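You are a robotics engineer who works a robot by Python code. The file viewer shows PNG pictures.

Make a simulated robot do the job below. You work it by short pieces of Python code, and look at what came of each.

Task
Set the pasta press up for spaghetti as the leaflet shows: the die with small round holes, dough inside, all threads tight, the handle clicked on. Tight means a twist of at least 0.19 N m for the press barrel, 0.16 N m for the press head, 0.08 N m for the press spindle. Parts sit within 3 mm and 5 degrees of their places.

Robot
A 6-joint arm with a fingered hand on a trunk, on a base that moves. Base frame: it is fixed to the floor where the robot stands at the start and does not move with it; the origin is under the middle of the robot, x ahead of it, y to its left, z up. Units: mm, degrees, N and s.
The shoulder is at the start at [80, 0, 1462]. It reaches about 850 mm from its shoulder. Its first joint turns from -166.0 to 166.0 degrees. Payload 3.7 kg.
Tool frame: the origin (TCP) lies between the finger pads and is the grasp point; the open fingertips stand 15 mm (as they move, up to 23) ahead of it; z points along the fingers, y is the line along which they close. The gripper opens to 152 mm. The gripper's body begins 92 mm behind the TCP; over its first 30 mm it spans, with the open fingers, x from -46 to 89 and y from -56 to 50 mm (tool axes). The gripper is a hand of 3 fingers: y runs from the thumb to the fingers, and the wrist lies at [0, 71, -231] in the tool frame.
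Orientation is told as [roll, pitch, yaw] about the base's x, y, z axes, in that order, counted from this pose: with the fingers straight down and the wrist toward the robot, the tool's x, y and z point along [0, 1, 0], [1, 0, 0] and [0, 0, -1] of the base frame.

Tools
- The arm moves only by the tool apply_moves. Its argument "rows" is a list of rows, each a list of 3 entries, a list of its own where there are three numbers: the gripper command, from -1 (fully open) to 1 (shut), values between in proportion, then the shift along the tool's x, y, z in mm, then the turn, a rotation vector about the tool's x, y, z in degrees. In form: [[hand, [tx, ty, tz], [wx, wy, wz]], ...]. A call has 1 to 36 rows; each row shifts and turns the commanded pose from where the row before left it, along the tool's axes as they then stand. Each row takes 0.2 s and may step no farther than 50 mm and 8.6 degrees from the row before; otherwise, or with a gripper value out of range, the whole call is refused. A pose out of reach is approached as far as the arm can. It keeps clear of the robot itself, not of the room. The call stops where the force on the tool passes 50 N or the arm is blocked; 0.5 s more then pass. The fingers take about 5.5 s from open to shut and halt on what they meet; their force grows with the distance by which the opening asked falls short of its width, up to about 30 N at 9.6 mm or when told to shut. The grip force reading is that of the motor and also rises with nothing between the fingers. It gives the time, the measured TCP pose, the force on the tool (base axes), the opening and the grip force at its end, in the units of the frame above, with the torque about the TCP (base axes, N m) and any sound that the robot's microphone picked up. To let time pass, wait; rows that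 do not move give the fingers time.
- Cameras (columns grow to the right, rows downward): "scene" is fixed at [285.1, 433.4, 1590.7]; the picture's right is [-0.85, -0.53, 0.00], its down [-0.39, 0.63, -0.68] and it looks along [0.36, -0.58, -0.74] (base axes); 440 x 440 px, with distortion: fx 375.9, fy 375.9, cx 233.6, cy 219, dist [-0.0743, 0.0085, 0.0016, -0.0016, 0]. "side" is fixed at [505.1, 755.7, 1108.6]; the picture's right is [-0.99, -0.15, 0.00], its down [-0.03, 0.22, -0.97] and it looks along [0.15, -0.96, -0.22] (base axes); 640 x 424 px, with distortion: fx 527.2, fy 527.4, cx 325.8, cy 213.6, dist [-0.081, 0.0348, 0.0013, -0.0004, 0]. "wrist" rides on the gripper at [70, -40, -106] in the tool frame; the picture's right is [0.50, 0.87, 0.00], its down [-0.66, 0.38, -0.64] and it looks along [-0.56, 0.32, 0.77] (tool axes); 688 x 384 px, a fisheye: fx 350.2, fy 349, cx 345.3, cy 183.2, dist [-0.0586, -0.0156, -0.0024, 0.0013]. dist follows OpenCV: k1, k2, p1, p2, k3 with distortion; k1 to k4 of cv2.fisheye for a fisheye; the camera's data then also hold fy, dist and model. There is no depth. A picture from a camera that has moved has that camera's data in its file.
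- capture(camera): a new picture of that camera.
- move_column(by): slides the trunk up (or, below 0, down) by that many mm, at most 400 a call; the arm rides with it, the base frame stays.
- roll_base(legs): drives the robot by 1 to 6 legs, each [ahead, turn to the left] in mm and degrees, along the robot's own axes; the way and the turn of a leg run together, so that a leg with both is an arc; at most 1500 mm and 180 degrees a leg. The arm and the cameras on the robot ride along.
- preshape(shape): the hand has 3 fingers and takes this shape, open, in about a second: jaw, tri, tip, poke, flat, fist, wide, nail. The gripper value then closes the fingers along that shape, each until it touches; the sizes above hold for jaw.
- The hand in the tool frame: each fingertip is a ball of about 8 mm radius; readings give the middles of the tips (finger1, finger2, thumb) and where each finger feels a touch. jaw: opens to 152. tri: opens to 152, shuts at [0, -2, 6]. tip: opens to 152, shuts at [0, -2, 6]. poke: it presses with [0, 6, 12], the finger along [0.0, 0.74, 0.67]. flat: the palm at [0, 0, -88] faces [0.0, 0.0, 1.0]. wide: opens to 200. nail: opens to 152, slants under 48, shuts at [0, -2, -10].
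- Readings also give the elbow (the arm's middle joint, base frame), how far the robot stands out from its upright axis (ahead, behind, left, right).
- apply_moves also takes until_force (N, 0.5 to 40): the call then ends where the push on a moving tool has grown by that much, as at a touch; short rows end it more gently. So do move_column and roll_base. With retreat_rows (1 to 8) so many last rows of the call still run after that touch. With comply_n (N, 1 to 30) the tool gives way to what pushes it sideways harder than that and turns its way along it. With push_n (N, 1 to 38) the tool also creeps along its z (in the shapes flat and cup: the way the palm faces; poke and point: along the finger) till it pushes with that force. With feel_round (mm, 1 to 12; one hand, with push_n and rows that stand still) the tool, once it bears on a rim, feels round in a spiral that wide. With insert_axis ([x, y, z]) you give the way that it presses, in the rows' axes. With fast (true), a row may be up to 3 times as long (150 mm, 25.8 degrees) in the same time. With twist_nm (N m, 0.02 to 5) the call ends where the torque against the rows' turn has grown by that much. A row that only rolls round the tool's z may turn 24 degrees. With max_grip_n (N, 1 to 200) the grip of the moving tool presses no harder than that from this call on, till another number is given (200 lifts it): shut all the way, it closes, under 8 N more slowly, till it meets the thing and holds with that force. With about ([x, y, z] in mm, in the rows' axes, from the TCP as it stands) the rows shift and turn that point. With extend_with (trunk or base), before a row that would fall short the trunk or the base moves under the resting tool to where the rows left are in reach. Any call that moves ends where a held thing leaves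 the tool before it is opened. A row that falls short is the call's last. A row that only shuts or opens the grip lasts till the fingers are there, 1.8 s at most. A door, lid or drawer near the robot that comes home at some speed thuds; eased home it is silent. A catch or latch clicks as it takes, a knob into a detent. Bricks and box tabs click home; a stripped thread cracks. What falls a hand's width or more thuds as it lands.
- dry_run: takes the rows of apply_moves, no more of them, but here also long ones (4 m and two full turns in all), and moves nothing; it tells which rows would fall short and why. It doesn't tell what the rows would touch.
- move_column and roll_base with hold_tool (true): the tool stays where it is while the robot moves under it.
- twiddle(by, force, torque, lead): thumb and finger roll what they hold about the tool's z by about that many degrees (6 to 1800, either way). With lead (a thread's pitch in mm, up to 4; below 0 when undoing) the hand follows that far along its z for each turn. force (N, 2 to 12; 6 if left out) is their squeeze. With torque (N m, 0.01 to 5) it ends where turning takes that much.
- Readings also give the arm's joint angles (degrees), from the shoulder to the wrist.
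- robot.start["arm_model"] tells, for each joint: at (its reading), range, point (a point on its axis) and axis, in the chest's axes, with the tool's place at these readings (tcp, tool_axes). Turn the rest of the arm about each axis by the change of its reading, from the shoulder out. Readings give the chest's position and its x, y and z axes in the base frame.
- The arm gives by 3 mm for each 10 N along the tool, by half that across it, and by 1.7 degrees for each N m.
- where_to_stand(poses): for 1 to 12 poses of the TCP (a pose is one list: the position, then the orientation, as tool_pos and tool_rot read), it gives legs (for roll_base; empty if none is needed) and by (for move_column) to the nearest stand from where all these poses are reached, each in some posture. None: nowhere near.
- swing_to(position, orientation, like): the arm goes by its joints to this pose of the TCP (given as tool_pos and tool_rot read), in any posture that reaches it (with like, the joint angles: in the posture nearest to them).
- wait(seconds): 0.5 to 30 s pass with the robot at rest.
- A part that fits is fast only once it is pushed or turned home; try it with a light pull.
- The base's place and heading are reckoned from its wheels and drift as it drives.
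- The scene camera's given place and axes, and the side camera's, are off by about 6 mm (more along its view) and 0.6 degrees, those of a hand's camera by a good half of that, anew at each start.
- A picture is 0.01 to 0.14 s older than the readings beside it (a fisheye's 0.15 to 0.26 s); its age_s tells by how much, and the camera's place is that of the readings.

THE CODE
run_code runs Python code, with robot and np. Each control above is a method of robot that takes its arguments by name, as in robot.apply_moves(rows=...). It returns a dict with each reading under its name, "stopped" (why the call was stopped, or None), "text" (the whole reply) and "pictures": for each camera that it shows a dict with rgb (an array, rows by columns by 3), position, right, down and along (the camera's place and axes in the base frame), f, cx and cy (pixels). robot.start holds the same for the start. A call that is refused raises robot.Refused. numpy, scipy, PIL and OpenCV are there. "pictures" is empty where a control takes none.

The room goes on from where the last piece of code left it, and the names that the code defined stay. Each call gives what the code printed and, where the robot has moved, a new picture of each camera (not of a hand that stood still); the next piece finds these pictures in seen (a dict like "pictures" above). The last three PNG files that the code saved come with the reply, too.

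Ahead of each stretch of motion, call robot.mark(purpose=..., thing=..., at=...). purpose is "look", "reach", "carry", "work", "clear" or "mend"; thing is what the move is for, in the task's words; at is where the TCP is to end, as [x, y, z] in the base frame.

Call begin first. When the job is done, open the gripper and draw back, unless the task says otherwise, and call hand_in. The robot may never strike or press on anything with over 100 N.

Request:
begin()

```text
The code runs in /workdir/runs/start0.
clock: 0.0
tool_pos: [379.0, -465.3, 1115.0]
tool_rot: [-0.1, 0.0, 0.0]
ft_force: [0.2, 0.3, -0.2]
ft_torque: [-0.02, 0.01, 0.01]
finger_gap: 151.9
finger_force: 0.1
shape: jaw
fingertips: [[73.0, 42.0, 6.0], [-72.9, 42.1, 6.0], [0.4, -83.6, 6.2]]
joint angles: [51.5, 69.0, 0.0, 22.9, -33.8, -115.2, -59.8]
elbow: [285.6, -258.2, 1372.7]
trunk travel left (down, up): [-822.0, 18.0]
robot x, y, heading: [5.4, 3.8, 0.0]
stands out: [511.0, 268.0, 304.0, 550.0]
chest position: [0.9, 0.2, 1461.8]
chest axes: [[1.0, 0.0, 0.0], [0.0, 1.0, 0.0002], [0.0, -0.0002, 1.0]]
at 0 s; pictures: scene, wrist, side
```

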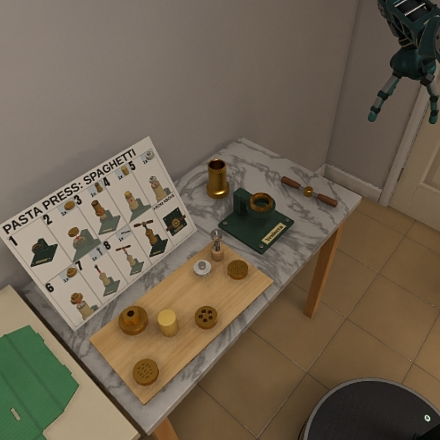

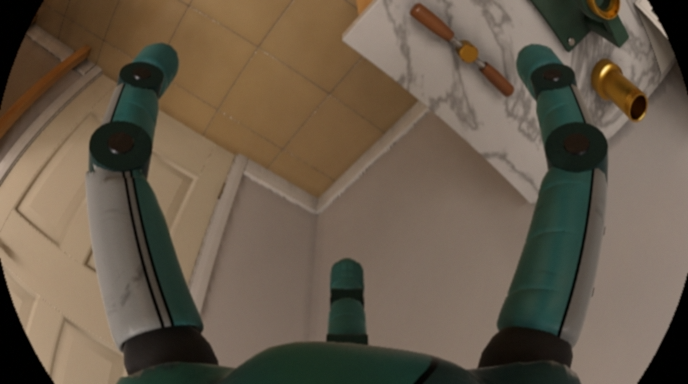

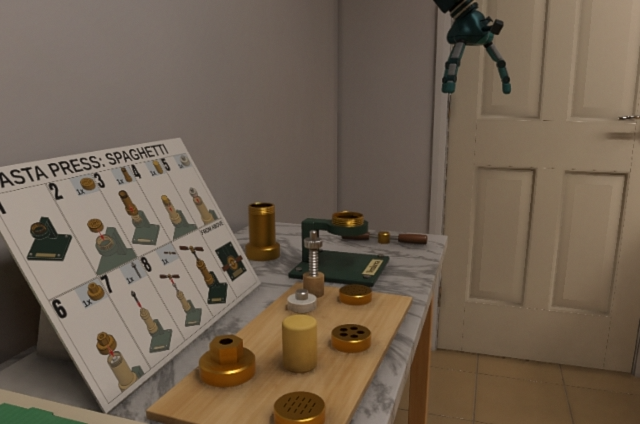

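```python
import cv2, json
from PIL import Image
S=robot.start
print(S.keys())
print(S['text'])
print(S['arm_model'])
for k,p in S['pictures'].items():
    print(k,{a:b for a,b in p.items() if a!='rgb'})
def crop(rgb,box,s,name):
    x0,y0,x1,y1=box
    im=cv2.resize(np.ascontiguousarray(rgb[y0:y1,x0:x1]),None,fx=s,fy=s,interpolation=cv2.INTER_CUBIC)
    Image.fromarray(im).save(name)
crop(S['pictures']['scene']['rgb'],(0,130,210,340),5,'a.png')
crop(S['pictures']['side']['rgb'],(0,130,270,424),4,'b.png')
crop(S['pictures']['side']['rgb'],(180,180,460,424),4,'c.png')
```

```text
dict_keys(['stopped', 'text', 'clock', 'tool_pos', 'tool_rot', 'ft_force', 'ft_torque', 'finger_gap', 'finger_force', 'shape', 'fingertips', 'joint angles', 'elbow', 'trunk travel left (down, up)', 'robot x, y, heading', 'stands out', 'chest position', 'chest axes', 'pictures', 'arm_model'])
clock: 0.0
tool_pos: [379.0, -465.3, 1115.0]
tool_rot: [-0.1, 0.0, 0.0]
ft_force: [0.2, 0.3, -0.2]
ft_torque: [-0.02, 0.01, 0.01]
finger_gap: 151.9
finger_force: 0.1
shape: jaw
fingertips: [[73.0, 42.0, 6.0], [-72.9, 42.1, 6.0], [0.4, -83.6, 6.2]]
joint angles: [51.5, 69.0, 0.0, 22.9, -33.8, -115.2, -59.8]
elbow: [285.6, -258.2, 1372.7]
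trunk travel left (down, up): [-822.0, 18.0]
robot x, y, heading: [5.4, 3.8, 0.0]
stands out: [511.0, 268.0, 304.0, 550.0]
chest position: [0.9, 0.2, 1461.8]
chest axes: [[1.0, 0.0, 0.0], [0.0, 1.0, 0.0002], [0.0, -0.0002, 1.0]]
{'at': [51.51, 68.98, 0.0, 22.92, -33.77, -115.17, -59.82], 'range': [[-164.0, 164.0], [-66.0, 124.0], [0.0, 0.0], [2.0, 147.0], [-164.0, 164.0], [-115.0, 55.0], [-172.0, 172.0]], 'point': [[80.0, 0.3, 98.3], [80.0, 0.2, 0.1], [139.5, -74.6, -36.6], [286.1, -259.0, -89.6], [338.9, -325.4, -121.8], [449.6, -464.6, -115.9], [404.6, -464.6, -169.5]], 'axis': [[0.0, -0.0002, -1.0], [-0.7827, -0.6223, 0.0001], [0.0, 0.0, 0.0], [-0.7827, -0.6223, 0.0001], [0.622, -0.7823, 0.0334], [-0.6622, -0.5028, 0.5557], [-0.6427, -0.0002, -0.7661]], 'slides': [False, False, False, False, False, False, False], 'tcp': [378.9, -464.7, -346.4], 'tool_axes': [[-0.0001, 1.0, -0.0001], [1.0, 0.0001, 0.0001], [0.0001, -0.0001, -1.0]]}
scene {'position': array([ 285.1,  433.4, 1590.7]), 'right': array([-0.8505, -0.526 ,  0.    ]), 'down': array([-0.3875,  0.6265, -0.6763]), 'along': array([ 0.3557, -0.5752, -0.7367]), 'f': 375.9, 'cx': 233.6, 'cy': 219.0, 'fy': 375.9, 'dist': array([-0.0743,  0.0085,  0.0016, -0.0016,  0.    ]), 'model': 'radial', 'age_s': 0.028}
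wrist {'position': array([ 338.7, -394.7, 1221. ]), 'right': array([8.657e-01, 5.006e-01, 3.000e-04]), 'down': array([ 0.3833, -0.6632,  0.6429]), 'along': array([ 0.3221, -0.5564, -0.7659]), 'f': 350.2, 'cx': 345.3, 'cy': 183.2, 'fy': 349.0, 'dist': array([-0.0586, -0.0156, -0.0024,  0.0013]), 'model': 'fisheye', 'age_s': 0.193}
side {'position': array([ 505.1,  755.7, 1108.6]), 'right': array([-0.9883, -0.1525,  0.    ]), 'down': array([-0.034 ,  0.2205, -0.9748]), 'along': array([ 0.1486, -0.9634, -0.2231]), 'f': 527.2, 'cx': 325.8, 'cy': 213.6, 'fy': 527.4, 'dist': array([-0.081 ,  0.0348,  0.0013, -0.0004,  0.    ]), 'model': 'radial', 'age_s': 0.036}
at 0 s; pictures: a.png, b.png, c.png
```

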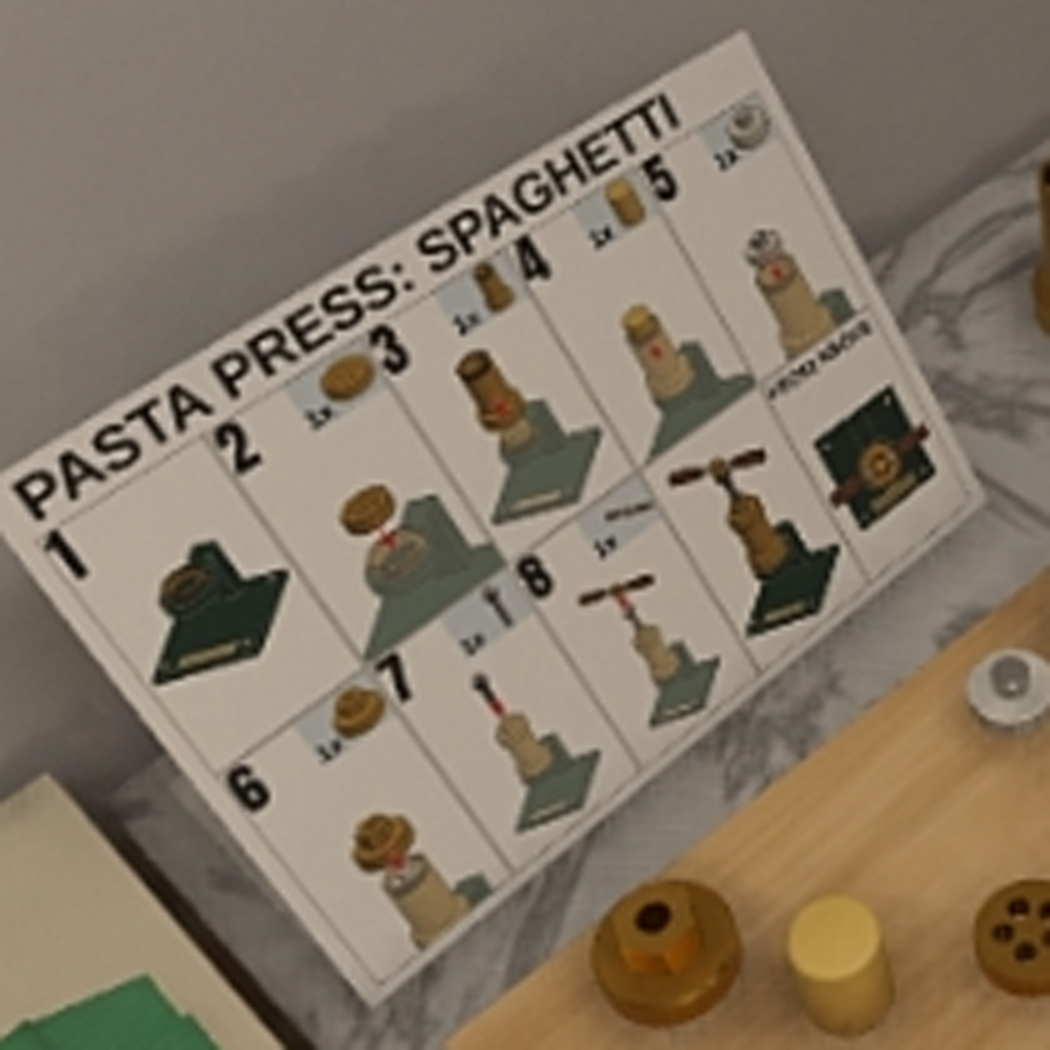

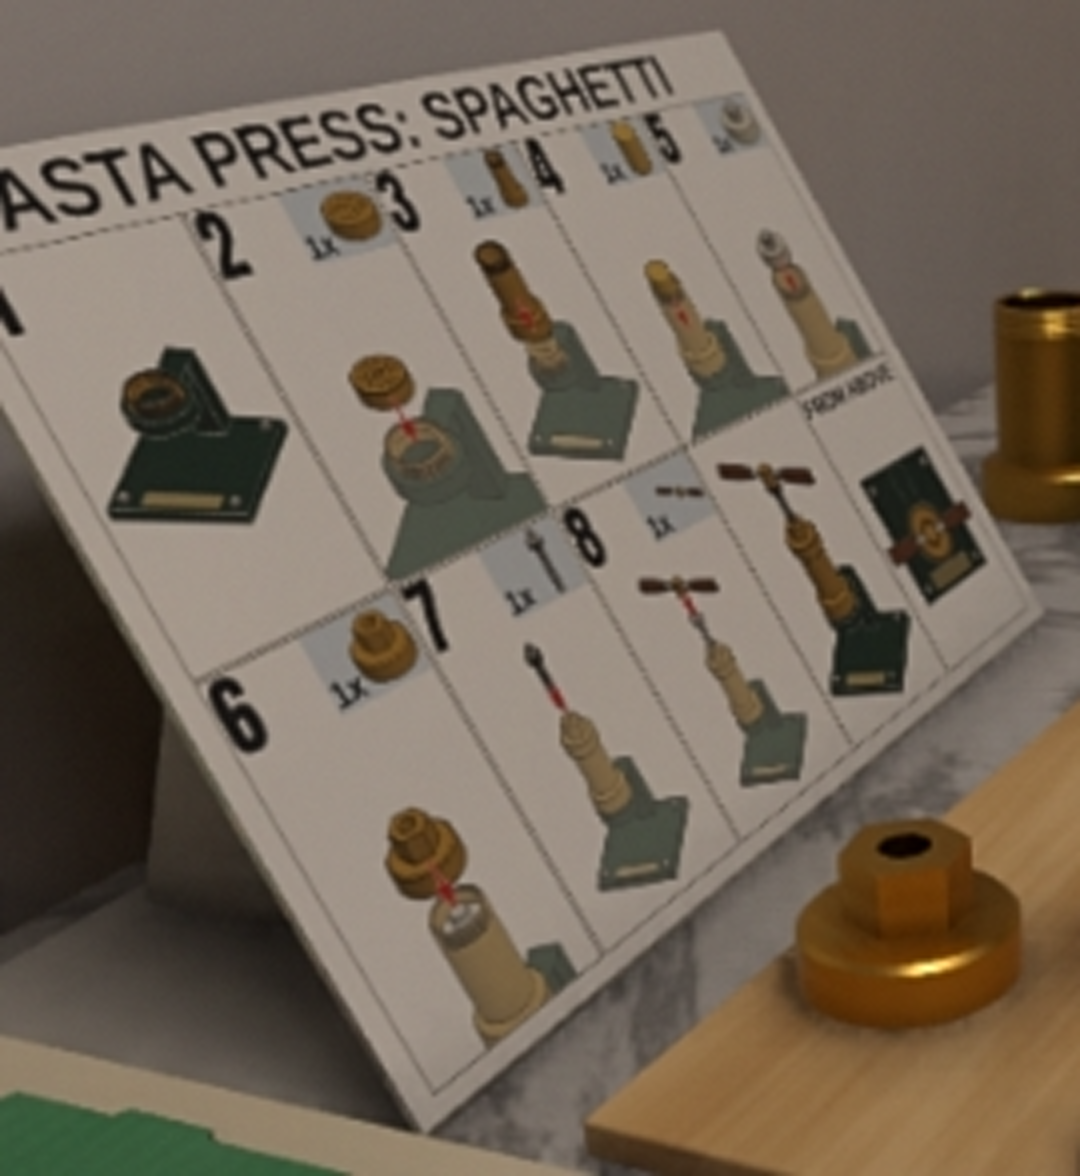

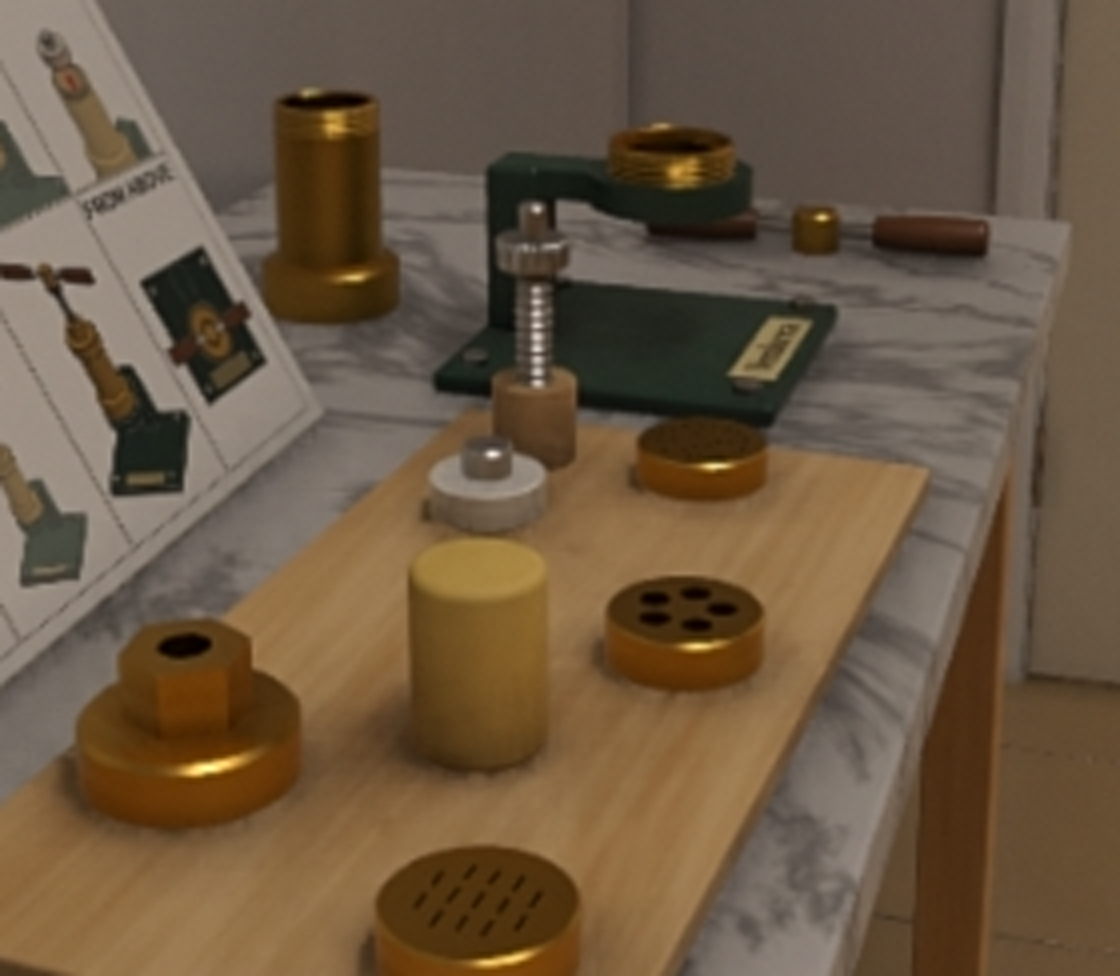

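```python
crop(S['pictures']['scene']['rgb'],(180,145,350,300),7,'a.png')
crop(S['pictures']['scene']['rgb'],(100,240,270,400),7,'b.png')
crop(S['pictures']['wrist']['rgb'],(390,0,688,160),4,'c.png')
```

```text
at 0 s; pictures: a.png, b.png, c.png
```

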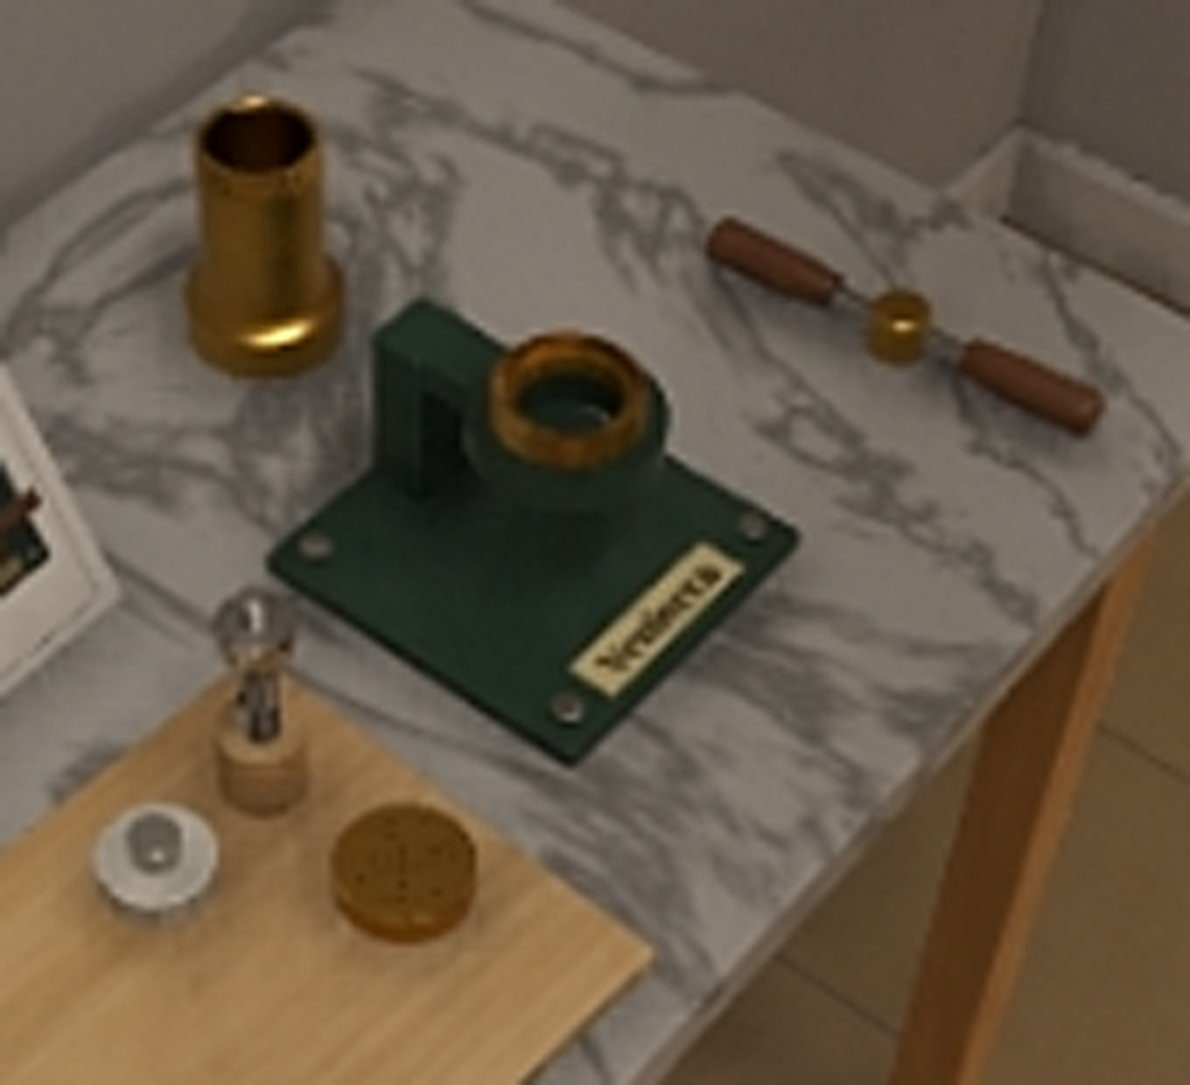

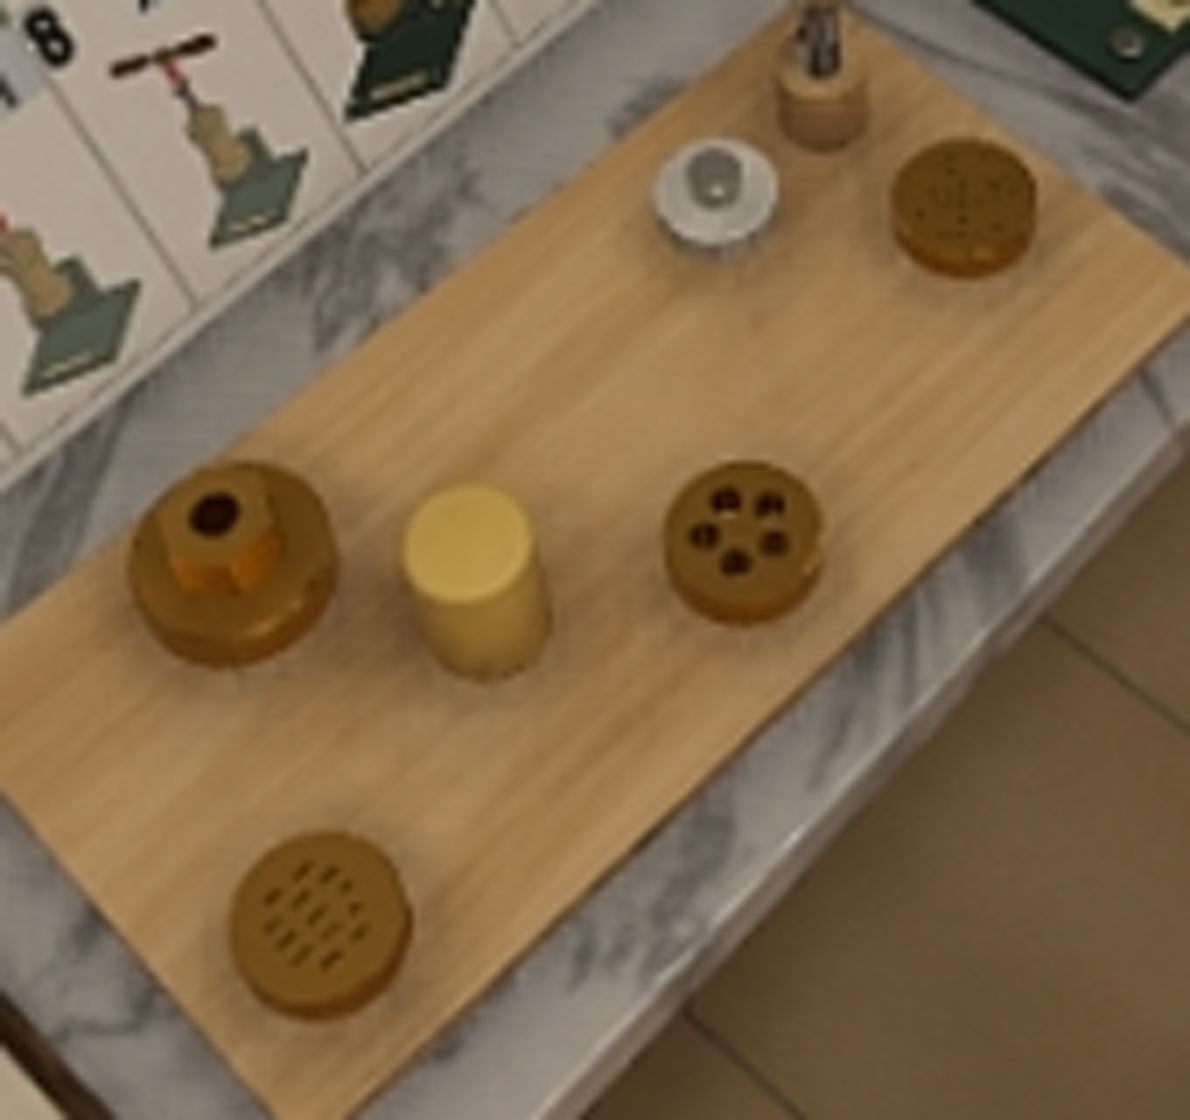

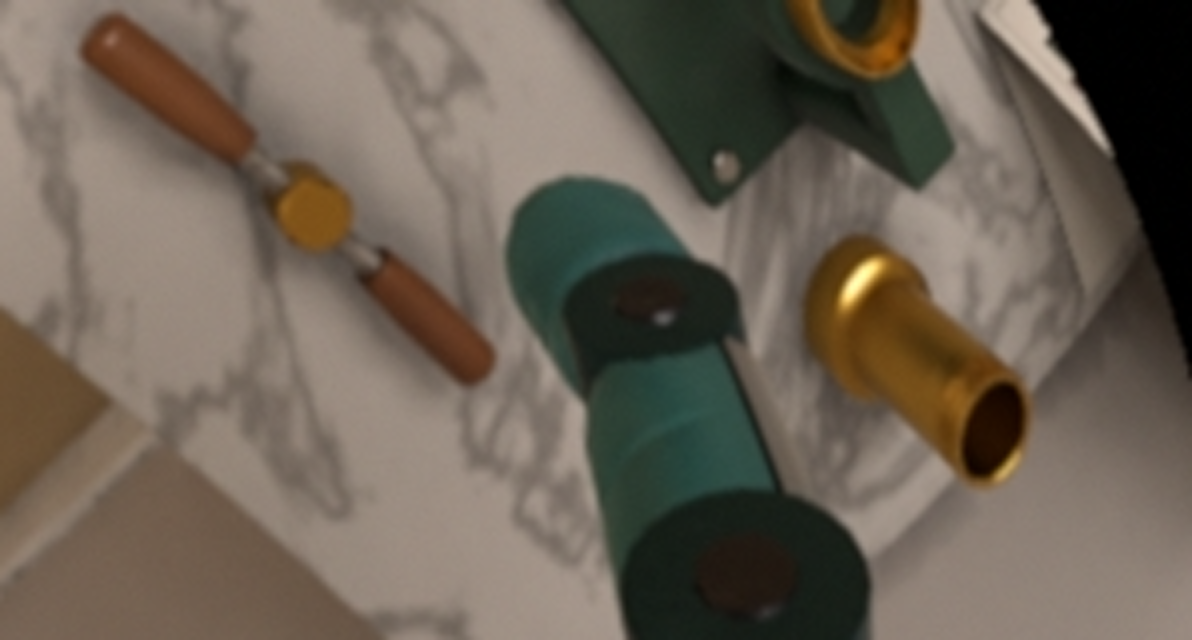

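```python
from scipy.spatial.transform import Rotation as Rot
from scipy.optimize import least_squares
np.set_printoptions(precision=2,suppress=True,linewidth=160)
def Kof(p): return np.array([[p['f'],0,p['cx']],[0,p['fy'],p['cy']],[0,0,1.]])
def Rof(p):
    R=np.array([p['right'],p['down'],p['along']],float)
    u,_,v=np.linalg.svd(R); return u@v
def ray(p,uv):
    uv=np.array(uv,float).reshape(-1,1,2)
    if p['model']=='fisheye':
        n=cv2.fisheye.undistortPoints(uv,Kof(p),np.array(p['dist'],float))
    else:
        n=cv2.undistortPoints(uv,Kof(p),np.array(p['dist'],float))
    n=n.reshape(-1,2); d=np.c_[n,np.ones(len(n))]@Rof(p)
    d/=np.linalg.norm(d,axis=1)[:,None]
    return d if len(d)>1 else d[0]
def proj(p,X):
    X=np.array(X,float).reshape(-1,3)
    c=(X-p['position'])@Rof(p).T
    if p['model']=='fisheye':
        r=np.hypot(c[:,0],c[:,1]); th=np.arctan2(r,c[:,2]); k=p['dist']
        td=th*(1+k[0]*th**2+k[1]*th**4+k[2]*th**6+k[3]*th**8)
        s=td/np.maximum(r,1e-9)
        uv=np.c_[p['f']*c[:,0]*s+p['cx'],p['fy']*c[:,1]*s+p['cy']]
    else:
        uv=cv2.projectPoints(c,np.zeros(3),np.zeros(3),Kof(p),np.array(p['dist'],float))[0].reshape(-1,2)
    return uv
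def onz(p,uv,z):
    d=ray(p,uv); return p['position']+d*((z-p['position'][2])/d[...,2])[...,None] if d.ndim>1 else p['position']+d*(z-p['position'][2])/d[2]
def tri(obs):
    A=np.zeros((3,3));b=np.zeros(3)
    for p,uv in obs:
        d=ray(p,uv);M=np.eye(3)-np.outer(d,d);A+=M;b+=M@p['position']
    X=np.linalg.solve(A,b)
    res=[np.linalg.norm(np.cross(ray(p,uv),X-p['position'])) for p,uv in obs]
    return X,np.array(res)
def unc(u,v,x0,y0,s): return (x0+(u+.5)/s-.5,y0+(v+.5)/s-.5)
P0=S['pictures']; sc=P0['scene']; sd=P0['side']; wr=P0['wrist']
A=lambda u,v:(sc,unc(u,v,180,145,7))
B=lambda u,v:(sc,unc(u,v,100,240,7))
C=lambda u,v:(sd,unc(u,v,180,180,4))
W=lambda u,v:(wr,unc(u,v,390,0,4))
feat={
'barrel top':[A(259,136),C(327,100),W(993,428)],
'ring top':[A(567,386),C(672,139)],
'spindle top':[A(252,605),C(535,205)],
'piston top':[B(713,170),C(487,445)],
'die small top':[B(964,198),C(702,441)],
'die 5 top':[B(742,530),C(685,608)],
'die slot top':[B(318,916),C(478,900)],
'dough top':[B(467,541),C(479,568)],
'head top':[B(213,513),C(184,645)],
'handle hub top':[A(901,313),C(816,214),W(314,213)],
'screw FL':[A(567,706),C(747,384)],
'screw BL':[A(316,543),C(474,355)],
'screw FR':[A(754,524),C(803,303)],
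'board corner':[A(653,952),C(929,467)],
'plate corner FL':[A(570,757),C(775,412)],
'plate corner BL':[A(268,560),C(436,376)],
'plate corner FR':[A(800,533),C(837,307)],
'leaf corner':[A(120,592),C(325,411)],
}
for k,o in feat.items(): print(k,*tri(o))
```

```text
barrel top [ 796.35 -288.34  877.24] [5.28 7.28 2.15]
ring top [ 608.98 -221.41  880.25] [5.06 5.06]
spindle top [646.5  -58.64 888.5 ] [5.06 5.06]
piston top [657.1   -4.89 805.47] [4.34 4.34]
die small top [576.69 -49.43 794.75] [4.69 4.69]
die 5 top [568.11 105.15 795.08] [3.5 3.5]
die slot top [603.84 280.3  792.65] [2.9 2.9]
dough top [625.07 171.43 835.71] [3.06 3.06]
head top [709.47 202.11 818.41] [2.9 2.9]
handle hub top [ 546.85 -428.05  789.66] [7.47 6.41 1.26]
screw FL [ 565.98 -154.42  782.67] [5.13 5.13]
screw BL [ 696.75 -174.98  782.62] [5.44 5.44]
screw FR [ 546.79 -280.62  782.8 ] [5.57 5.57]
board corner [484.26 -72.93 779.57] [4.85 4.85]
plate corner FL [ 553.2  -136.6   776.99] [3.76 3.76]
plate corner BL [ 712.12 -161.5   775.91] [5.58 5.58]
plate corner FR [ 529.55 -290.1   778.48] [5.7 5.7]
leaf corner [ 754.48 -116.27  773.09] [4.41 4.41]
at 0 s; pictures: none, as the robot has not moved
```

```python
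AM=S['arm_model']
at=np.array(AM['at']);rng=np.array(AM['range']);pts=np.array(AM['point']);axs=np.array(AM['axis'])
T0=np.array(AM['tcp']);RT0=np.array(AM['tool_axes']).T
R00=np.array([[0,1,0],[1,0,0],[0,0,-1.]]).T
def Rrpy(rpy): return Rot.from_euler('xyz',rpy,degrees=True).as_matrix()@R00
def rpyR(R): return Rot.from_matrix(R@R00.T).as_euler('xyz',degrees=True)
J=[0,1,3,4,5,6]
def fk(q,allp=False):
    R=np.eye(3);t=np.zeros(3);P=[]
    for i in J:
        P.append(R@pts[i]+t)
        Ri=Rot.from_rotvec(axs[i]/np.linalg.norm(axs[i])*np.radians(q[i]-at[i])).as_matrix()
        t=R@(pts[i]-Ri@pts[i])+t; R=R@Ri
    if allp: return R@T0+t,R@RT0,np.array(P)
    return R@T0+t,R@RT0
def ik(p,R,q0,chest):
    def f(x):
        q=np.zeros(7);q[J]=x;a,b=fk(q)
        return np.r_[a+chest-p,300*Rot.from_matrix(b@R.T).as_rotvec()]
    x0=np.clip(np.array(q0)[J],rng[J,0]+.01,rng[J,1]-.01)
    r=least_squares(f,x0,bounds=(rng[J,0],rng[J,1]),max_nfev=60)
    q=np.zeros(7);q[J]=r.x
    return q,np.linalg.norm(r.fun)
for cz in [1461,1361,1261]:
  for name,p in [('die',[577,-49,805]),('ring',[609,-221,900]),('top',[609,-221,1090])]:
    print(cz,name)
    q=np.array([20,60,0,60,0,-30,0.])
    for yaw in [180,150,120,90,60,30,0]:
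        q,e=ik(np.array(p),Rrpy([0,0,yaw]),q,np.array([0.9,.2,cz]))
        print('  ',yaw,q.round(0),round(e,1))
```

```text
1461 die
   180 [  7.  34.   0.  26.  12. -20. 163.] 0.0
   150 [  2.  40.   0.  13. 132.  24.  68.] 1.4
   120 [ -1.  41.   0.  13. 128.  44.  97.] 17.9
   90 [ -1.  47.   0.   2. 132.  55. 122.] 43.9
   60 [  4.  45.   0.   2. 143.  55. 137.] 95.4
   30 [  6.  43.   0.   2. 158.  55. 156.] 138.0
   0 [  8.  41.   0.   2. 164.  55. 172.] 173.4
1461 ring
   180 [ 26.  48.   0.  20.  30. -35. 135.] 0.0
   150 [ 26.  55.   0.   2.  11. -17. 172.] 34.5
   120 [ 31.  50.   0.   2.  30.  -6. 172.] 132.8
   90 [ 17.  55.   0.   6. 133.  55.  99.] 29.7
   60 [ 21.  55.   0.   2. 139.  55. 120.] 89.8
   30 [ 24.  52.   0.   2. 150.  55. 139.] 150.8
   0 [ 24.  49.   0.   2. 164.  55. 163.] 190.0
1461 top
   180 [ 26.  43.   0.  73.  17. -80. 157.] 0.0
   150 [ 27.  42.   0.  74.   5. -76. 172.] 69.1
   120 [ 34.  42.   0.  71.   7. -72. 172.] 207.6
   90 [ 37.  58.   0.   2.  48.  -9. 172.] 290.6
   60 [ 24.  67.   0.   2. 145.  55. 104.] 163.6
   30 [ 27.  63.   0.   2. 153.  55. 127.] 230.9
   0 [ 25.  59.   0.   2. 164.  55. 157.] 276.3
1361 die
   180 [  7.  23.   0.  69.   5. -53. 172.] 0.0
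   150 [ 17.  24.   0.  59.  15. -43. 172.] 121.4
   120 [ -2.  55.   0.   2. 131.  51.  92.] 33.9
   90 [  2.  53.   0.   2. 136.  55. 111.] 59.2
   60 [  6.  50.   0.   2. 145.  55. 130.] 123.9
   30 [  8.  47.   0.   2. 159.  55. 151.] 171.8
   0 [  8.  45.   0.   2. 164.  55. 172.] 206.0
1361 ring
   180 [ 26.  40.   0.  60.  18. -64. 151.] 0.0
   150 [ 27.  39.   0.  59.   8. -59. 172.] 60.7
   120 [ 34.  60.   0.   2.  26. -22. 172.] 162.4
   90 [ 19.  65.   0.   2. 137.  55.  90.] 42.7
   60 [ 23.  61.   0.   2. 142.  55. 111.] 120.5
   30 [ 25.  58.   0.   2. 152.  55. 133.] 186.9
   0 [ 25.  54.   0.   2. 164.  55. 160.] 229.9
1361 top
   180 [ 26.  51.   0.  80.  16. -94. 161.] 0.0
   150 [ 25.  50.   0.  82.   1. -92. 172.] 73.2
   120 [  20.   48.    0.  101.  -26. -109.  172.] 195.0
   90 [  13.   48.    0.  114.  -58. -115.  172.] 280.4
   60 [   8.   50.    0.  125.  -90. -115.  172.] 353.8
   30 [   4.   59.    0.  147. -130. -115.  172.] 403.5
   0 [  16.   66.    0.  147. -160. -115.  172.] 429.6
1261 die
   180 [  7.  25.   0.  88.   6. -73. 172.] 6.5
   150 [ 17.  22.   0.  87.  10. -68. 172.] 139.0
   120 [ 29.  15.   0.  80.  25. -47. 172.] 264.6
   90 [  5.  60.   0.   2. 141.  55. 100.] 120.1
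   60 [  8.  56.   0.   2. 148.  55. 122.] 179.9
   30 [  9.  52.   0.   2. 160.  55. 146.] 228.3
   0 [  8.  50.   0.   2. 164.  55. 172.] 260.2
1261 ring
   180 [ 26.  44.   0.  74.  16. -81. 157.] 0.0
   150 [ 27.  43.   0.  75.   5. -78. 172.] 69.8
   120 [ 33.  41.   0.  77.   4. -76. 172.] 208.4
   90 [  17.   42.    0.  114.  -49. -115.  172.] 320.0
   60 [  10.   43.    0.  126.  -83. -115.  172.] 398.4
   30 [   4.   54.    0.  147. -129. -115.  172.] 446.1
   0 [  16.   62.    0.  147. -160. -115.  172.] 470.7
1261 top
   180 [  26.   63.    0.   79.   17. -104.  164.] 0.0
   150 [  22.   61.    0.   84.   -5. -105.  172.] 71.0
   120 [  16.   58.    0.  101.  -36. -115.  172.] 165.4
   90 [  11.   57.    0.  110.  -65. -115.  172.] 244.6
   60 [   7.   59.    0.  120.  -94. -115.  172.] 313.6
   30 [   7.   64.    0.  133. -126. -115.  172.] 367.3
   0 [  16.   71.    0.  143. -159. -115.  172.] 399.2
at 0 s; pictures: none, as the robot has not moved
```

```python
for cz in [1461,1361,1261]:
  for name,p in [('die',[577,-49,805]),('ring',[609,-221,900]),('btop',[609,-221,990]),('top',[609,-221,1090]),('barrel',[796,-288,880]),('head',[709,202,820])]:
    print(cz,name)
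    out={}
    for seq in ([0,-30,-60,-90,-120,-150,-180,-210],[0,30,60,90,120,150]):
      q=np.array([20,40,0,60,0,-100,0.])
      for yaw in seq:
        q,e=ik(np.array(p),Rrpy([0,0,yaw]),q,np.array([0.9,.2,cz]))
        out[yaw]=(q,e)
    for yaw in sorted(out):
        q,e=out[yaw]
        if e<1: print('  ',yaw,q.round(0))
```

```text
1461 die
   -180 [  7.  44.   0.   2.  33.  -8. 142.]
1461 ring
   -180 [ 26.  54.   0.   7.  36. -29. 128.]
1461 btop
1461 top
1461 barrel
1461 head
1361 die
   -90 [ 14.  55.   0.   5.  40. -76.  61.]
1361 ring
1361 btop
1361 top
   -90 [  29.   85.    0.    4.   36. -107.   66.]
1361 barrel
1361 head
1261 die
   -30 [   9.   62.    0.   13.   15. -113.   23.]
1261 ring
1261 btop
   -90 [  29.   85.    0.    4.   36. -107.   66.]
1261 top
   -90 [  29.   93.    0.    5.   38. -115.   73.]
1261 barrel
1261 head
at 0 s; pictures: none, as the robot has not moved
```

```python
axn=axs/np.maximum(np.linalg.norm(axs,axis=1),1e-9)[:,None]
def rod(a,th):
    K=np.array([[0,-a[2],a[1]],[a[2],0,-a[0]],[-a[1],a[0],0]])
    return np.eye(3)+np.sin(th)*K+(1-np.cos(th))*K@K
def fkj(q):
    R=np.eye(3);t=np.zeros(3);P=[];Ax=[]
    for i in J:
        P.append(R@pts[i]+t);Ax.append(R@axn[i])
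        Ri=rod(axn[i],np.radians(q[i]-at[i]))
        t=R@(pts[i]-Ri@pts[i])+t; R=R@Ri
    return R@T0+t,R@RT0,np.array(P),np.array(Ax)
def ik(p,R,q0,chest,it=80):
    q=np.array(q0,float).copy()
    for k in range(it):
        a,b,P,Ax=fkj(q)
        e=np.r_[p-chest-a,300*cv2.Rodrigues(R@b.T)[0].ravel()]
        if np.linalg.norm(e)<0.3: break
        Jm=np.c_[np.cross(Ax,a-P),300*Ax].T
        d=np.linalg.solve(Jm.T@Jm+30*np.eye(6),Jm.T@e)
        m=np.abs(d).max()
        if m>.4: d*=.4/m
        q[J]=np.clip(q[J]+np.degrees(d),rng[J,0],rng[J,1])
    return q,np.linalg.norm(e)
rs=np.random.RandomState(0)
def ikall(p,R,chest,n=14):
    sol=[]
    for k in range(n):
        q0=np.array([15,rs.uniform(0,80),0,rs.uniform(20,110),rs.uniform(-150,150),rs.uniform(-100,40),rs.uniform(-160,160)])
        q,e=ik(np.array(p,float),R,q0,chest,40)
        if e<1 and not any(np.abs(q-s).max()<5 for s in sol): sol.append(q)
    return sol
import time;t0=time.time()
for cz in [1461]:
  for name,p in [('die',[577,-49,805]),('ring',[609,-221,900]),('btop',[609,-221,990]),('top',[609,-221,1090]),('barrel',[796,-288,880]),('head',[709,202,820]),('handle',[547,-428,795])]:
    print(cz,name)
    for yaw in range(-180,180,30):
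        s=ikall(p,Rrpy([0,0,yaw]),np.array([0.9,.2,cz]),8)
        if s: print('  ',yaw,[x[J].round(0).tolist() for x in s])
print(time.time()-t0)
```

```text
1461 die
   -180 [[7.0, 34.0, 26.0, 12.0, -20.0, 163.0]]
1461 ring
   -180 [[26.0, 48.0, 20.0, 29.0, -35.0, 135.0], [26.0, 48.0, 20.0, -151.0, 35.0, -45.0]]
   150 [[22.0, 44.0, 29.0, -10.0, -34.0, -166.0]]
1461 btop
   -180 [[26.0, 39.0, 58.0, 19.0, -62.0, 151.0]]
   -150 [[29.0, 46.0, 45.0, 35.0, -72.0, 116.0]]
   90 [[16.0, 53.0, 32.0, -40.0, -75.0, -99.0]]
   120 [[18.0, 42.0, 53.0, -28.0, -66.0, -133.0]]
   150 [[22.0, 38.0, 61.0, -6.0, -59.0, -171.0]]
1461 top
   -180 [[26.0, 43.0, 73.0, 17.0, -80.0, 157.0]]
   -150 [[29.0, 48.0, 64.0, 33.0, -88.0, 127.0]]
   -120 [[30.0, 57.0, 45.0, 41.0, -99.0, 97.0]]
   60 [[16.0, 64.0, 28.0, -39.0, -101.0, -81.0]]
   90 [[16.0, 51.0, 56.0, -38.0, -93.0, -113.0]]
   120 [[18.0, 45.0, 70.0, -26.0, -83.0, -142.0]]
1461 barrel
1461 head
1461 handle
4.023228168487549
at 0 s; pictures: none, as the robot has not moved
```

```python
print('room corner',onz(wr,(317,203),0), onz(wr,(243,163),0),onz(wr,(415,105),0))
for uv in [(362,197),(243,138),(147,434),(255,315),(28,288)]: print('table',uv,onz(sc,uv,770))
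print('leg',onz(sc,(311,317),0))
print('leaflet top R',tri([(sc,(149,137)),(sd,(180,138))]))
print('leaflet bot L',tri([(sc,(74,331)),(sd,(107,413))]))
def yawrange(p,chest,seed):
    ok=[]
    for yaw in range(0,360,10):
        s=ikall(p,Rrpy([0,0,yaw]),chest,4)
        if s: ok.append(yaw)
    return ok
def rngs(l):
    o=[];
    for v in l:
        if o and v==o[-1][1]+10:o[-1][1]=v
        else:o.append([v,v])
    return o
for bx,cz in [(170,1400),(170,1330)]:
  print(bx,cz)
  for name,p in [('die',[577,-49,805]),('ring',[609,-221,900]),('btop',[609,-221,990]),('top',[609,-221,1090]),('top2',[609,-221,1130]),('barrel',[796,-288,860]),('barrel up',[796,-288,1000]),('head',[709,202,810]),('handle',[547,-428,795])]:
    print(name,rngs(yawrange(p,np.array([bx,0,cz]),0)))
```

```text
room corner [  796.84 -1457.39     0.  ] [  394.76 -1408.71     0.  ] [ 887.89 -793.55    0.  ]
table (362, 197) [ 385.25 -502.15  770.  ]
table (243, 138) [ 866.53 -573.35  770.  ]
table (147, 434) [523.39 372.73 770.  ]
table (255, 315) [472.33  32.4  770.  ]
table (28, 288) [1006.22  277.58  770.  ]
leg [ 419.48 -471.17    0.  ]
leaflet top R (array([ 900.42, -136.21, 1028.26]), array([6.75, 6.75]))
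leaflet bot L (array([816.53, 295.43, 768.72]), array([2.34, 2.34]))
170 1400
die [[50, 120], [140, 160], [180, 290]]
ring [[50, 110], [140, 140], [160, 250]]
btop [[80, 130], [160, 180], [200, 220]]
top [[110, 130], [170, 190]]
top2 []
barrel []
barrel up [[100, 140], [160, 210]]
head [[140, 150], [170, 190], [220, 250], [280, 280]]
handle [[80, 170]]
170 1330
die [[80, 130], [150, 160], [190, 210], [230, 270]]
ring [[70, 100], [120, 140], [190, 230]]
btop [[90, 130], [160, 160], [180, 180], [200, 200]]
top []
top2 []
barrel [[120, 140], [170, 170]]
barrel up [[80, 140], [160, 170], [190, 220]]
head [[90, 140], [160, 190], [210, 310]]
handle [[40, 60], [80, 110], [140, 140], [160, 190], [210, 210]]
at 0 s; pictures: none, as the robot has not moved
```

```python
WT=RT0.T@(pts[5]-T0); print(WT)
e_=pts[3]-pts[1]; w_=pts[5]-pts[3]
L1=np.linalg.norm(e_);L2=np.linalg.norm(w_)
a0=np.degrees(np.arctan2(e_[2],np.hypot(*e_[:2])))-at[1]
b0=np.degrees(np.arctan2(w_[2],np.hypot(*w_[:2])))-at[1]-at[3]
def aik(p,R,chest,head=0):
    Rh=Rot.from_euler('z',head,degrees=True).as_matrix()
    p=Rh.T@(np.array(p,float)-chest);R=Rh.T@R
    Wc=p+R@WT-pts[1]
    d=np.linalg.norm(Wc)
    if d>L1+L2: return None,d
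    j1=-np.degrees(np.arctan2(Wc[1],Wc[0]))
    el=np.degrees(np.arctan2(Wc[2],np.hypot(*Wc[:2])))
    al=np.degrees(np.arccos((L1**2+d*d-L2**2)/(2*L1*d)));be=np.degrees(np.arccos((L2**2+d*d-L1**2)/(2*L2*d)))
    j2=el-al-a0;j4=el+be-b0-j2
    q=np.array([j1,j2,0,j4,0,0,0]);_,Rz,_,Ax=fkj(q)
    Bm=np.array([Ax[3],Ax[4],np.cross(Ax[3],Ax[4])]).T
    e=Rot.from_matrix(Bm.T@R@Rz.T@Bm).as_euler('XYX',degrees=True)
    wrap=lambda a:(a+180)%360-180
    q[4:]=[wrap(e[0]+180),-e[1],wrap(e[2]+180)]
    return q,d
def okq(q,d,m=3): return q is not None and d<L1+L2-8 and np.all(q[J]>rng[J,0]+m) and np.all(q[J]<rng[J,1]-m)
print(aik(S['tool_pos'],Rrpy(S['tool_rot']),np.array(S['chest position'])))
def yr(p,chest,head=0):
    o=[]
    for y in range(-20,340,5):
        if okq(*aik(p,Rrpy([0,0,y]),np.array(chest,float),head)):
            if o and y==o[-1][1]+5:o[-1][1]=y
            else:o.append([y,y])
    return o
TG=[('die',[577,-49,805]),('ring',[609,-221,900]),('btop',[609,-221,990]),('top',[609,-221,1090]),('top2',[609,-221,1130]),('barrel',[796,-288,870]),('barrel up',[796,-288,1000]),('dough',[625,171,835]),('head',[709,202,810]),('spindle',[646,-58,880]),('handle',[547,-428,795])]
for ch in [(130,0,1470),(130,0,1280),(150,0,1470),(150,0,1400),(150,0,1300),(170,0,1470),(170,0,1340)]:
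    print(ch)
    for n,p in TG: print('   ',n,yr(p,ch))
```

```text
[   0.07   70.72 -230.49]
(array([  51.59,   68.87,    0.  ,   23.08,  -33.86, -115.1 ,  -59.88]), np.float64(604.9942983899168))
(130, 0, 1470)
    die [[55, 165], [180, 290]]
    ring [[35, 140], [160, 265]]
    btop [[50, 140], [165, 250]]
    top [[80, 135], [165, 220]]
    top2 [[90, 135], [170, 210]]
    barrel []
    barrel up []
    dough [[125, 195], [210, 280]]
    head []
    spindle [[55, 165], [180, 290]]
    handle []
(130, 0, 1280)
    die [[90, 160], [185, 255]]
    ring [[80, 135], [165, 220]]
    btop [[115, 130], [170, 185]]
    top []
    top2 []
    barrel []
    barrel up [[120, 140], [165, 185]]
    dough [[115, 190], [215, 290]]
    head [[110, 190], [215, 295]]
    spindle [[100, 160], [185, 245]]
    handle [[45, 115], [140, 210]]
(150, 0, 1470)
    die [[25, 165], [180, 320]]
    ring [[15, 140], [160, 285]]
    btop [[55, 135], [160, 245]]
    top [[85, 135], [165, 215]]
    top2 [[95, 135], [165, 205]]
    barrel []
    barrel up []
    dough [[110, 195], [210, 295]]
    head []
    spindle [[30, 160], [180, 315]]
    handle []
(150, 0, 1400)
    die [[55, 160], [180, 290]]
    ring [[50, 140], [160, 250]]
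    btop [[75, 135], [165, 225]]
    top [[110, 130], [170, 190]]
    top2 []
    barrel []
    barrel up [[125, 140], [165, 180]]
    dough [[-20, -10], [60, 195], [215, 335]]
    head [[155, 195], [210, 250]]
    spindle [[70, 160], [185, 275]]
    handle [[110, 120], [135, 145]]
(150, 0, 1300)
    die [[85, 160], [185, 255]]
    ring [[75, 135], [165, 220]]
    btop [[110, 130], [170, 190]]
    top []
    top2 []
    barrel []
    barrel up [[105, 140], [165, 205]]
    dough [[115, 190], [215, 290]]
    head [[100, 190], [215, 305]]
    spindle [[95, 160], [185, 245]]
    handle [[45, 115], [135, 210]]
(170, 0, 1470)
    die [[-20, 165], [180, 335]]
    ring [[15, 140], [160, 285]]
    btop [[55, 135], [160, 240]]
    top [[85, 135], [165, 210]]
    top2 [[100, 130], [165, 195]]
    barrel []
    barrel up [[140, 145], [160, 165]]
    dough [[95, 195], [215, 310]]
    head []
    spindle [[30, 160], [180, 310]]
    handle []
(170, 0, 1340)
    die [[80, 160], [180, 265]]
    ring [[70, 135], [160, 230]]
    btop [[95, 130], [165, 200]]
    top []
    top2 []
    barrel [[140, 145], [160, 165]]
    barrel up [[90, 140], [165, 215]]
    dough [[110, 195], [215, 300]]
    head [[105, 195], [215, 300]]
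    spindle [[90, 160], [185, 255]]
    handle [[50, 115], [135, 200]]
at 0 s; pictures: none, as the robot has not moved
```

```python
LOG=[]; last=S
def show(r):
    global last
    last=r
    keys=['clock','tool_pos','tool_rot','ft_force','ft_torque','finger_gap','finger_force']
    print(' '.join(f"{k}={r.get(k)}" for k in keys))
    skip=keys+['shape','elbow','trunk travel','robot x','stands out','chest axes']
    for l in r['text'].split('\n'):
        if not any(l.startswith(k) for k in skip): print('   ',l)
    if r.get('pictures'): LOG.append(r)
    return r
robot.mark(purpose='reach',thing='die with small round holes',at=[557,-465,1115])
show(robot.preshape(shape='tip'))
show(robot.roll_base(legs=[[178,0]]))
print(last['text'])
```

```text
clock=0.9 tool_pos=[379.0, -465.2, 1114.9] tool_rot=[-0.1, 0.0, 0.0] ft_force=[-1.5, 0.5, 0.2] ft_torque=[-0.02, 0.02, 0.0] finger_gap=151.9 finger_force=0.1
    fingertips: [[73.0, 42.0, 6.0], [-72.9, 42.1, 6.0], [0.4, -83.6, 6.2]]
    joint angles: [51.5, 69.0, 0.0, 22.9, -33.8, -115.2, -59.8]
    chest position: [1.0, 0.2, 1461.8]
clock=2.6 tool_pos=[556.2, -463.7, 1116.3] tool_rot=[0.0, -0.3, 0.1] ft_force=[0.5, 0.1, 0.3] ft_torque=[0.02, 0.01, 0.02] finger_gap=151.9 finger_force=0.1
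    fingertips: [[73.0, 42.0, 6.0], [-72.9, 42.1, 6.0], [0.4, -83.6, 6.2]]
    joint angles: [51.5, 69.0, 0.0, 22.9, -33.8, -115.2, -59.8]
    chest position: [175.2, 1.8, 1461.7]
clock: 2.6
tool_pos: [556.2, -463.7, 1116.3]
tool_rot: [0.0, -0.3, 0.1]
ft_force: [0.5, 0.1, 0.3]
ft_torque: [0.02, 0.01, 0.02]
finger_gap: 151.9
finger_force: 0.1
shape: tip
fingertips: [[73.0, 42.0, 6.0], [-72.9, 42.1, 6.0], [0.4, -83.6, 6.2]]
joint angles: [51.5, 69.0, 0.0, 22.9, -33.8, -115.2, -59.8]
elbow: [464.6, -255.7, 1372.7]
trunk travel left (down, up): [-822.0, 18.0]
robot x, y, heading: [181.7, 2.8, -0.1]
stands out: [507.0, 268.0, 304.0, 550.0]
chest position: [175.2, 1.8, 1461.7]
chest axes: [[1.0, 0.0012, 0.0029], [-0.0012, 1.0, 0.0001], [-0.0029, -0.0001, 1.0]]
at 3 s; pictures: scene, wrist, side
```

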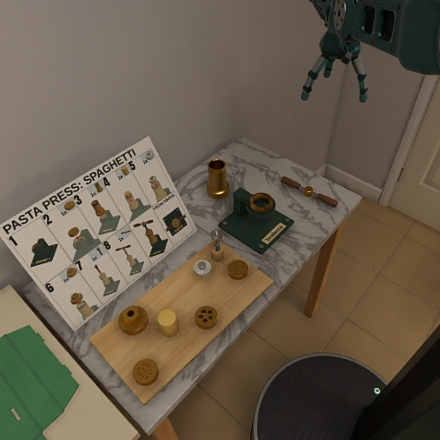

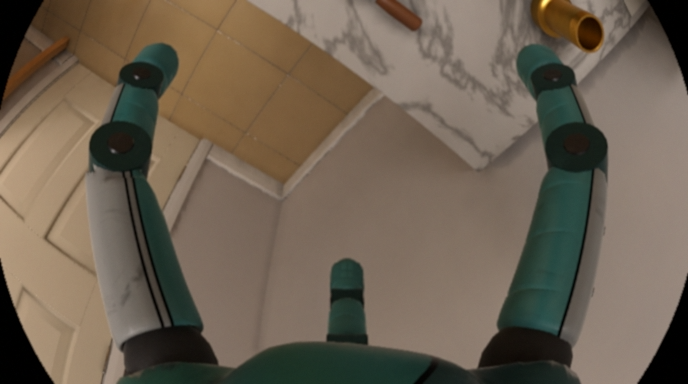

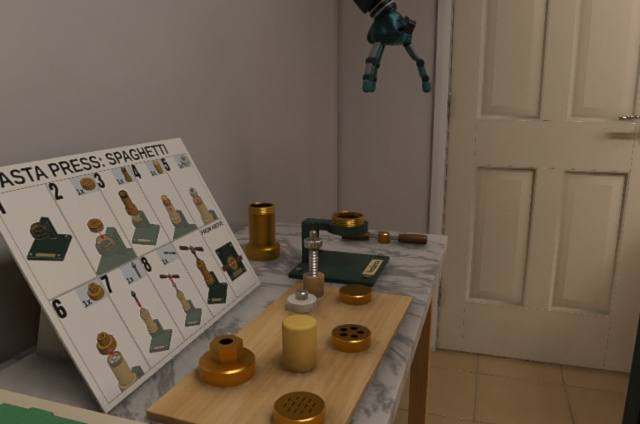

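```python
VIEWS=[('start',S,S['pictures']),('rolled',last,dict(seen))]
def gcmd(gap): return float(np.clip(1-2*gap/152.,-1,1))
def cur(): return np.array(last['tool_pos'],float),Rrpy(last['tool_rot'])
def chest(): return np.array(last['chest position'],float)
def torows(poses,grips,start=None):
    p,R=start or cur();rows=[]
    if np.isscalar(grips): grips=[grips]*len(poses)
    for (p2,R2),g in zip(poses,grips):
        rows.append([float(g),(R.T@(p2-p)).tolist(),Rot.from_matrix(R.T@R2).as_rotvec(degrees=True).tolist()]);p,R=p2,R2
    return rows
def jpath(p,R,n):
    q0=np.array(last['joint angles']);q1,d=aik(p,R,chest());print(q1,d)
    p0,R0=cur();a0_,b0_=fk(q0);a1_,b1_=fk(q1)
    out=[]
    for k in range(1,n+1):
        t=k/n;s=0.5*t+0.5*(3*t*t-2*t**3)
        a,b=fk(q0+(q1-q0)*s)
        dR=Rot.from_rotvec((1-s)*Rot.from_matrix(R0@b0_.T).as_rotvec()+s*Rot.from_matrix(R@b1_.T).as_rotvec()).as_matrix()
        out.append((a+(1-s)*(p0-a0_)+s*(np.array(p)-a1_),dR@b))
    return out
ps=jpath([555,-260,975],Rrpy([0,0,90]),16)
for p,R in ps: print(p,rpyR(R))
rows=torows(ps,gcmd(100))
print(robot.dry_run(rows=rows)['text'])
```

```text
[  32.54   11.33    0.    101.99  -32.8   -89.18 -129.28] 438.3130406647989
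[ 563.7  -458.86 1106.49] [ 0.36 -1.27  3.3 ]
[ 572.46 -451.98 1094.36] [ 0.7  -2.43  7.43]
[ 581.61 -442.9  1080.56] [ 0.96 -3.68 12.37]
[ 590.27 -431.54 1065.78] [ 1.08 -4.92 18.02]
[ 597.67 -418.01 1050.66] [ 1.01 -6.02 24.27]
[ 603.13 -402.6  1035.83] [ 0.78 -6.89 30.98]
[ 606.21 -385.75 1021.86] [ 0.4  -7.44 38.01]
[ 606.67 -368.02 1009.24] [-0.04 -7.61 45.2 ]
[ 604.52 -350.04  998.36] [-0.49 -7.38 52.38]
[ 600.02 -332.45  989.49] [-0.85 -6.78 59.39]
[ 593.61 -315.84  982.76] [-1.08 -5.86 66.07]
[ 585.86 -300.66  978.13] [-1.12 -4.71 72.27]
[ 577.45 -287.3   975.42] [-1.   -3.44 77.87]
[ 569.07 -275.98  974.31] [-0.72 -2.16 82.76]
[ 561.38 -266.86  974.34] [-0.37 -0.98 86.84]
[ 555. -260.  975.] [ 0.  0. 90.]
every row is in reach
fingertips at the last pose, as now bent (base frame): [[484.0, -217.0, 968.0], [630.0, -217.0, 968.0], [557.0, -343.0, 968.0]]
at 3 s; pictures: scene, wrist, side
```

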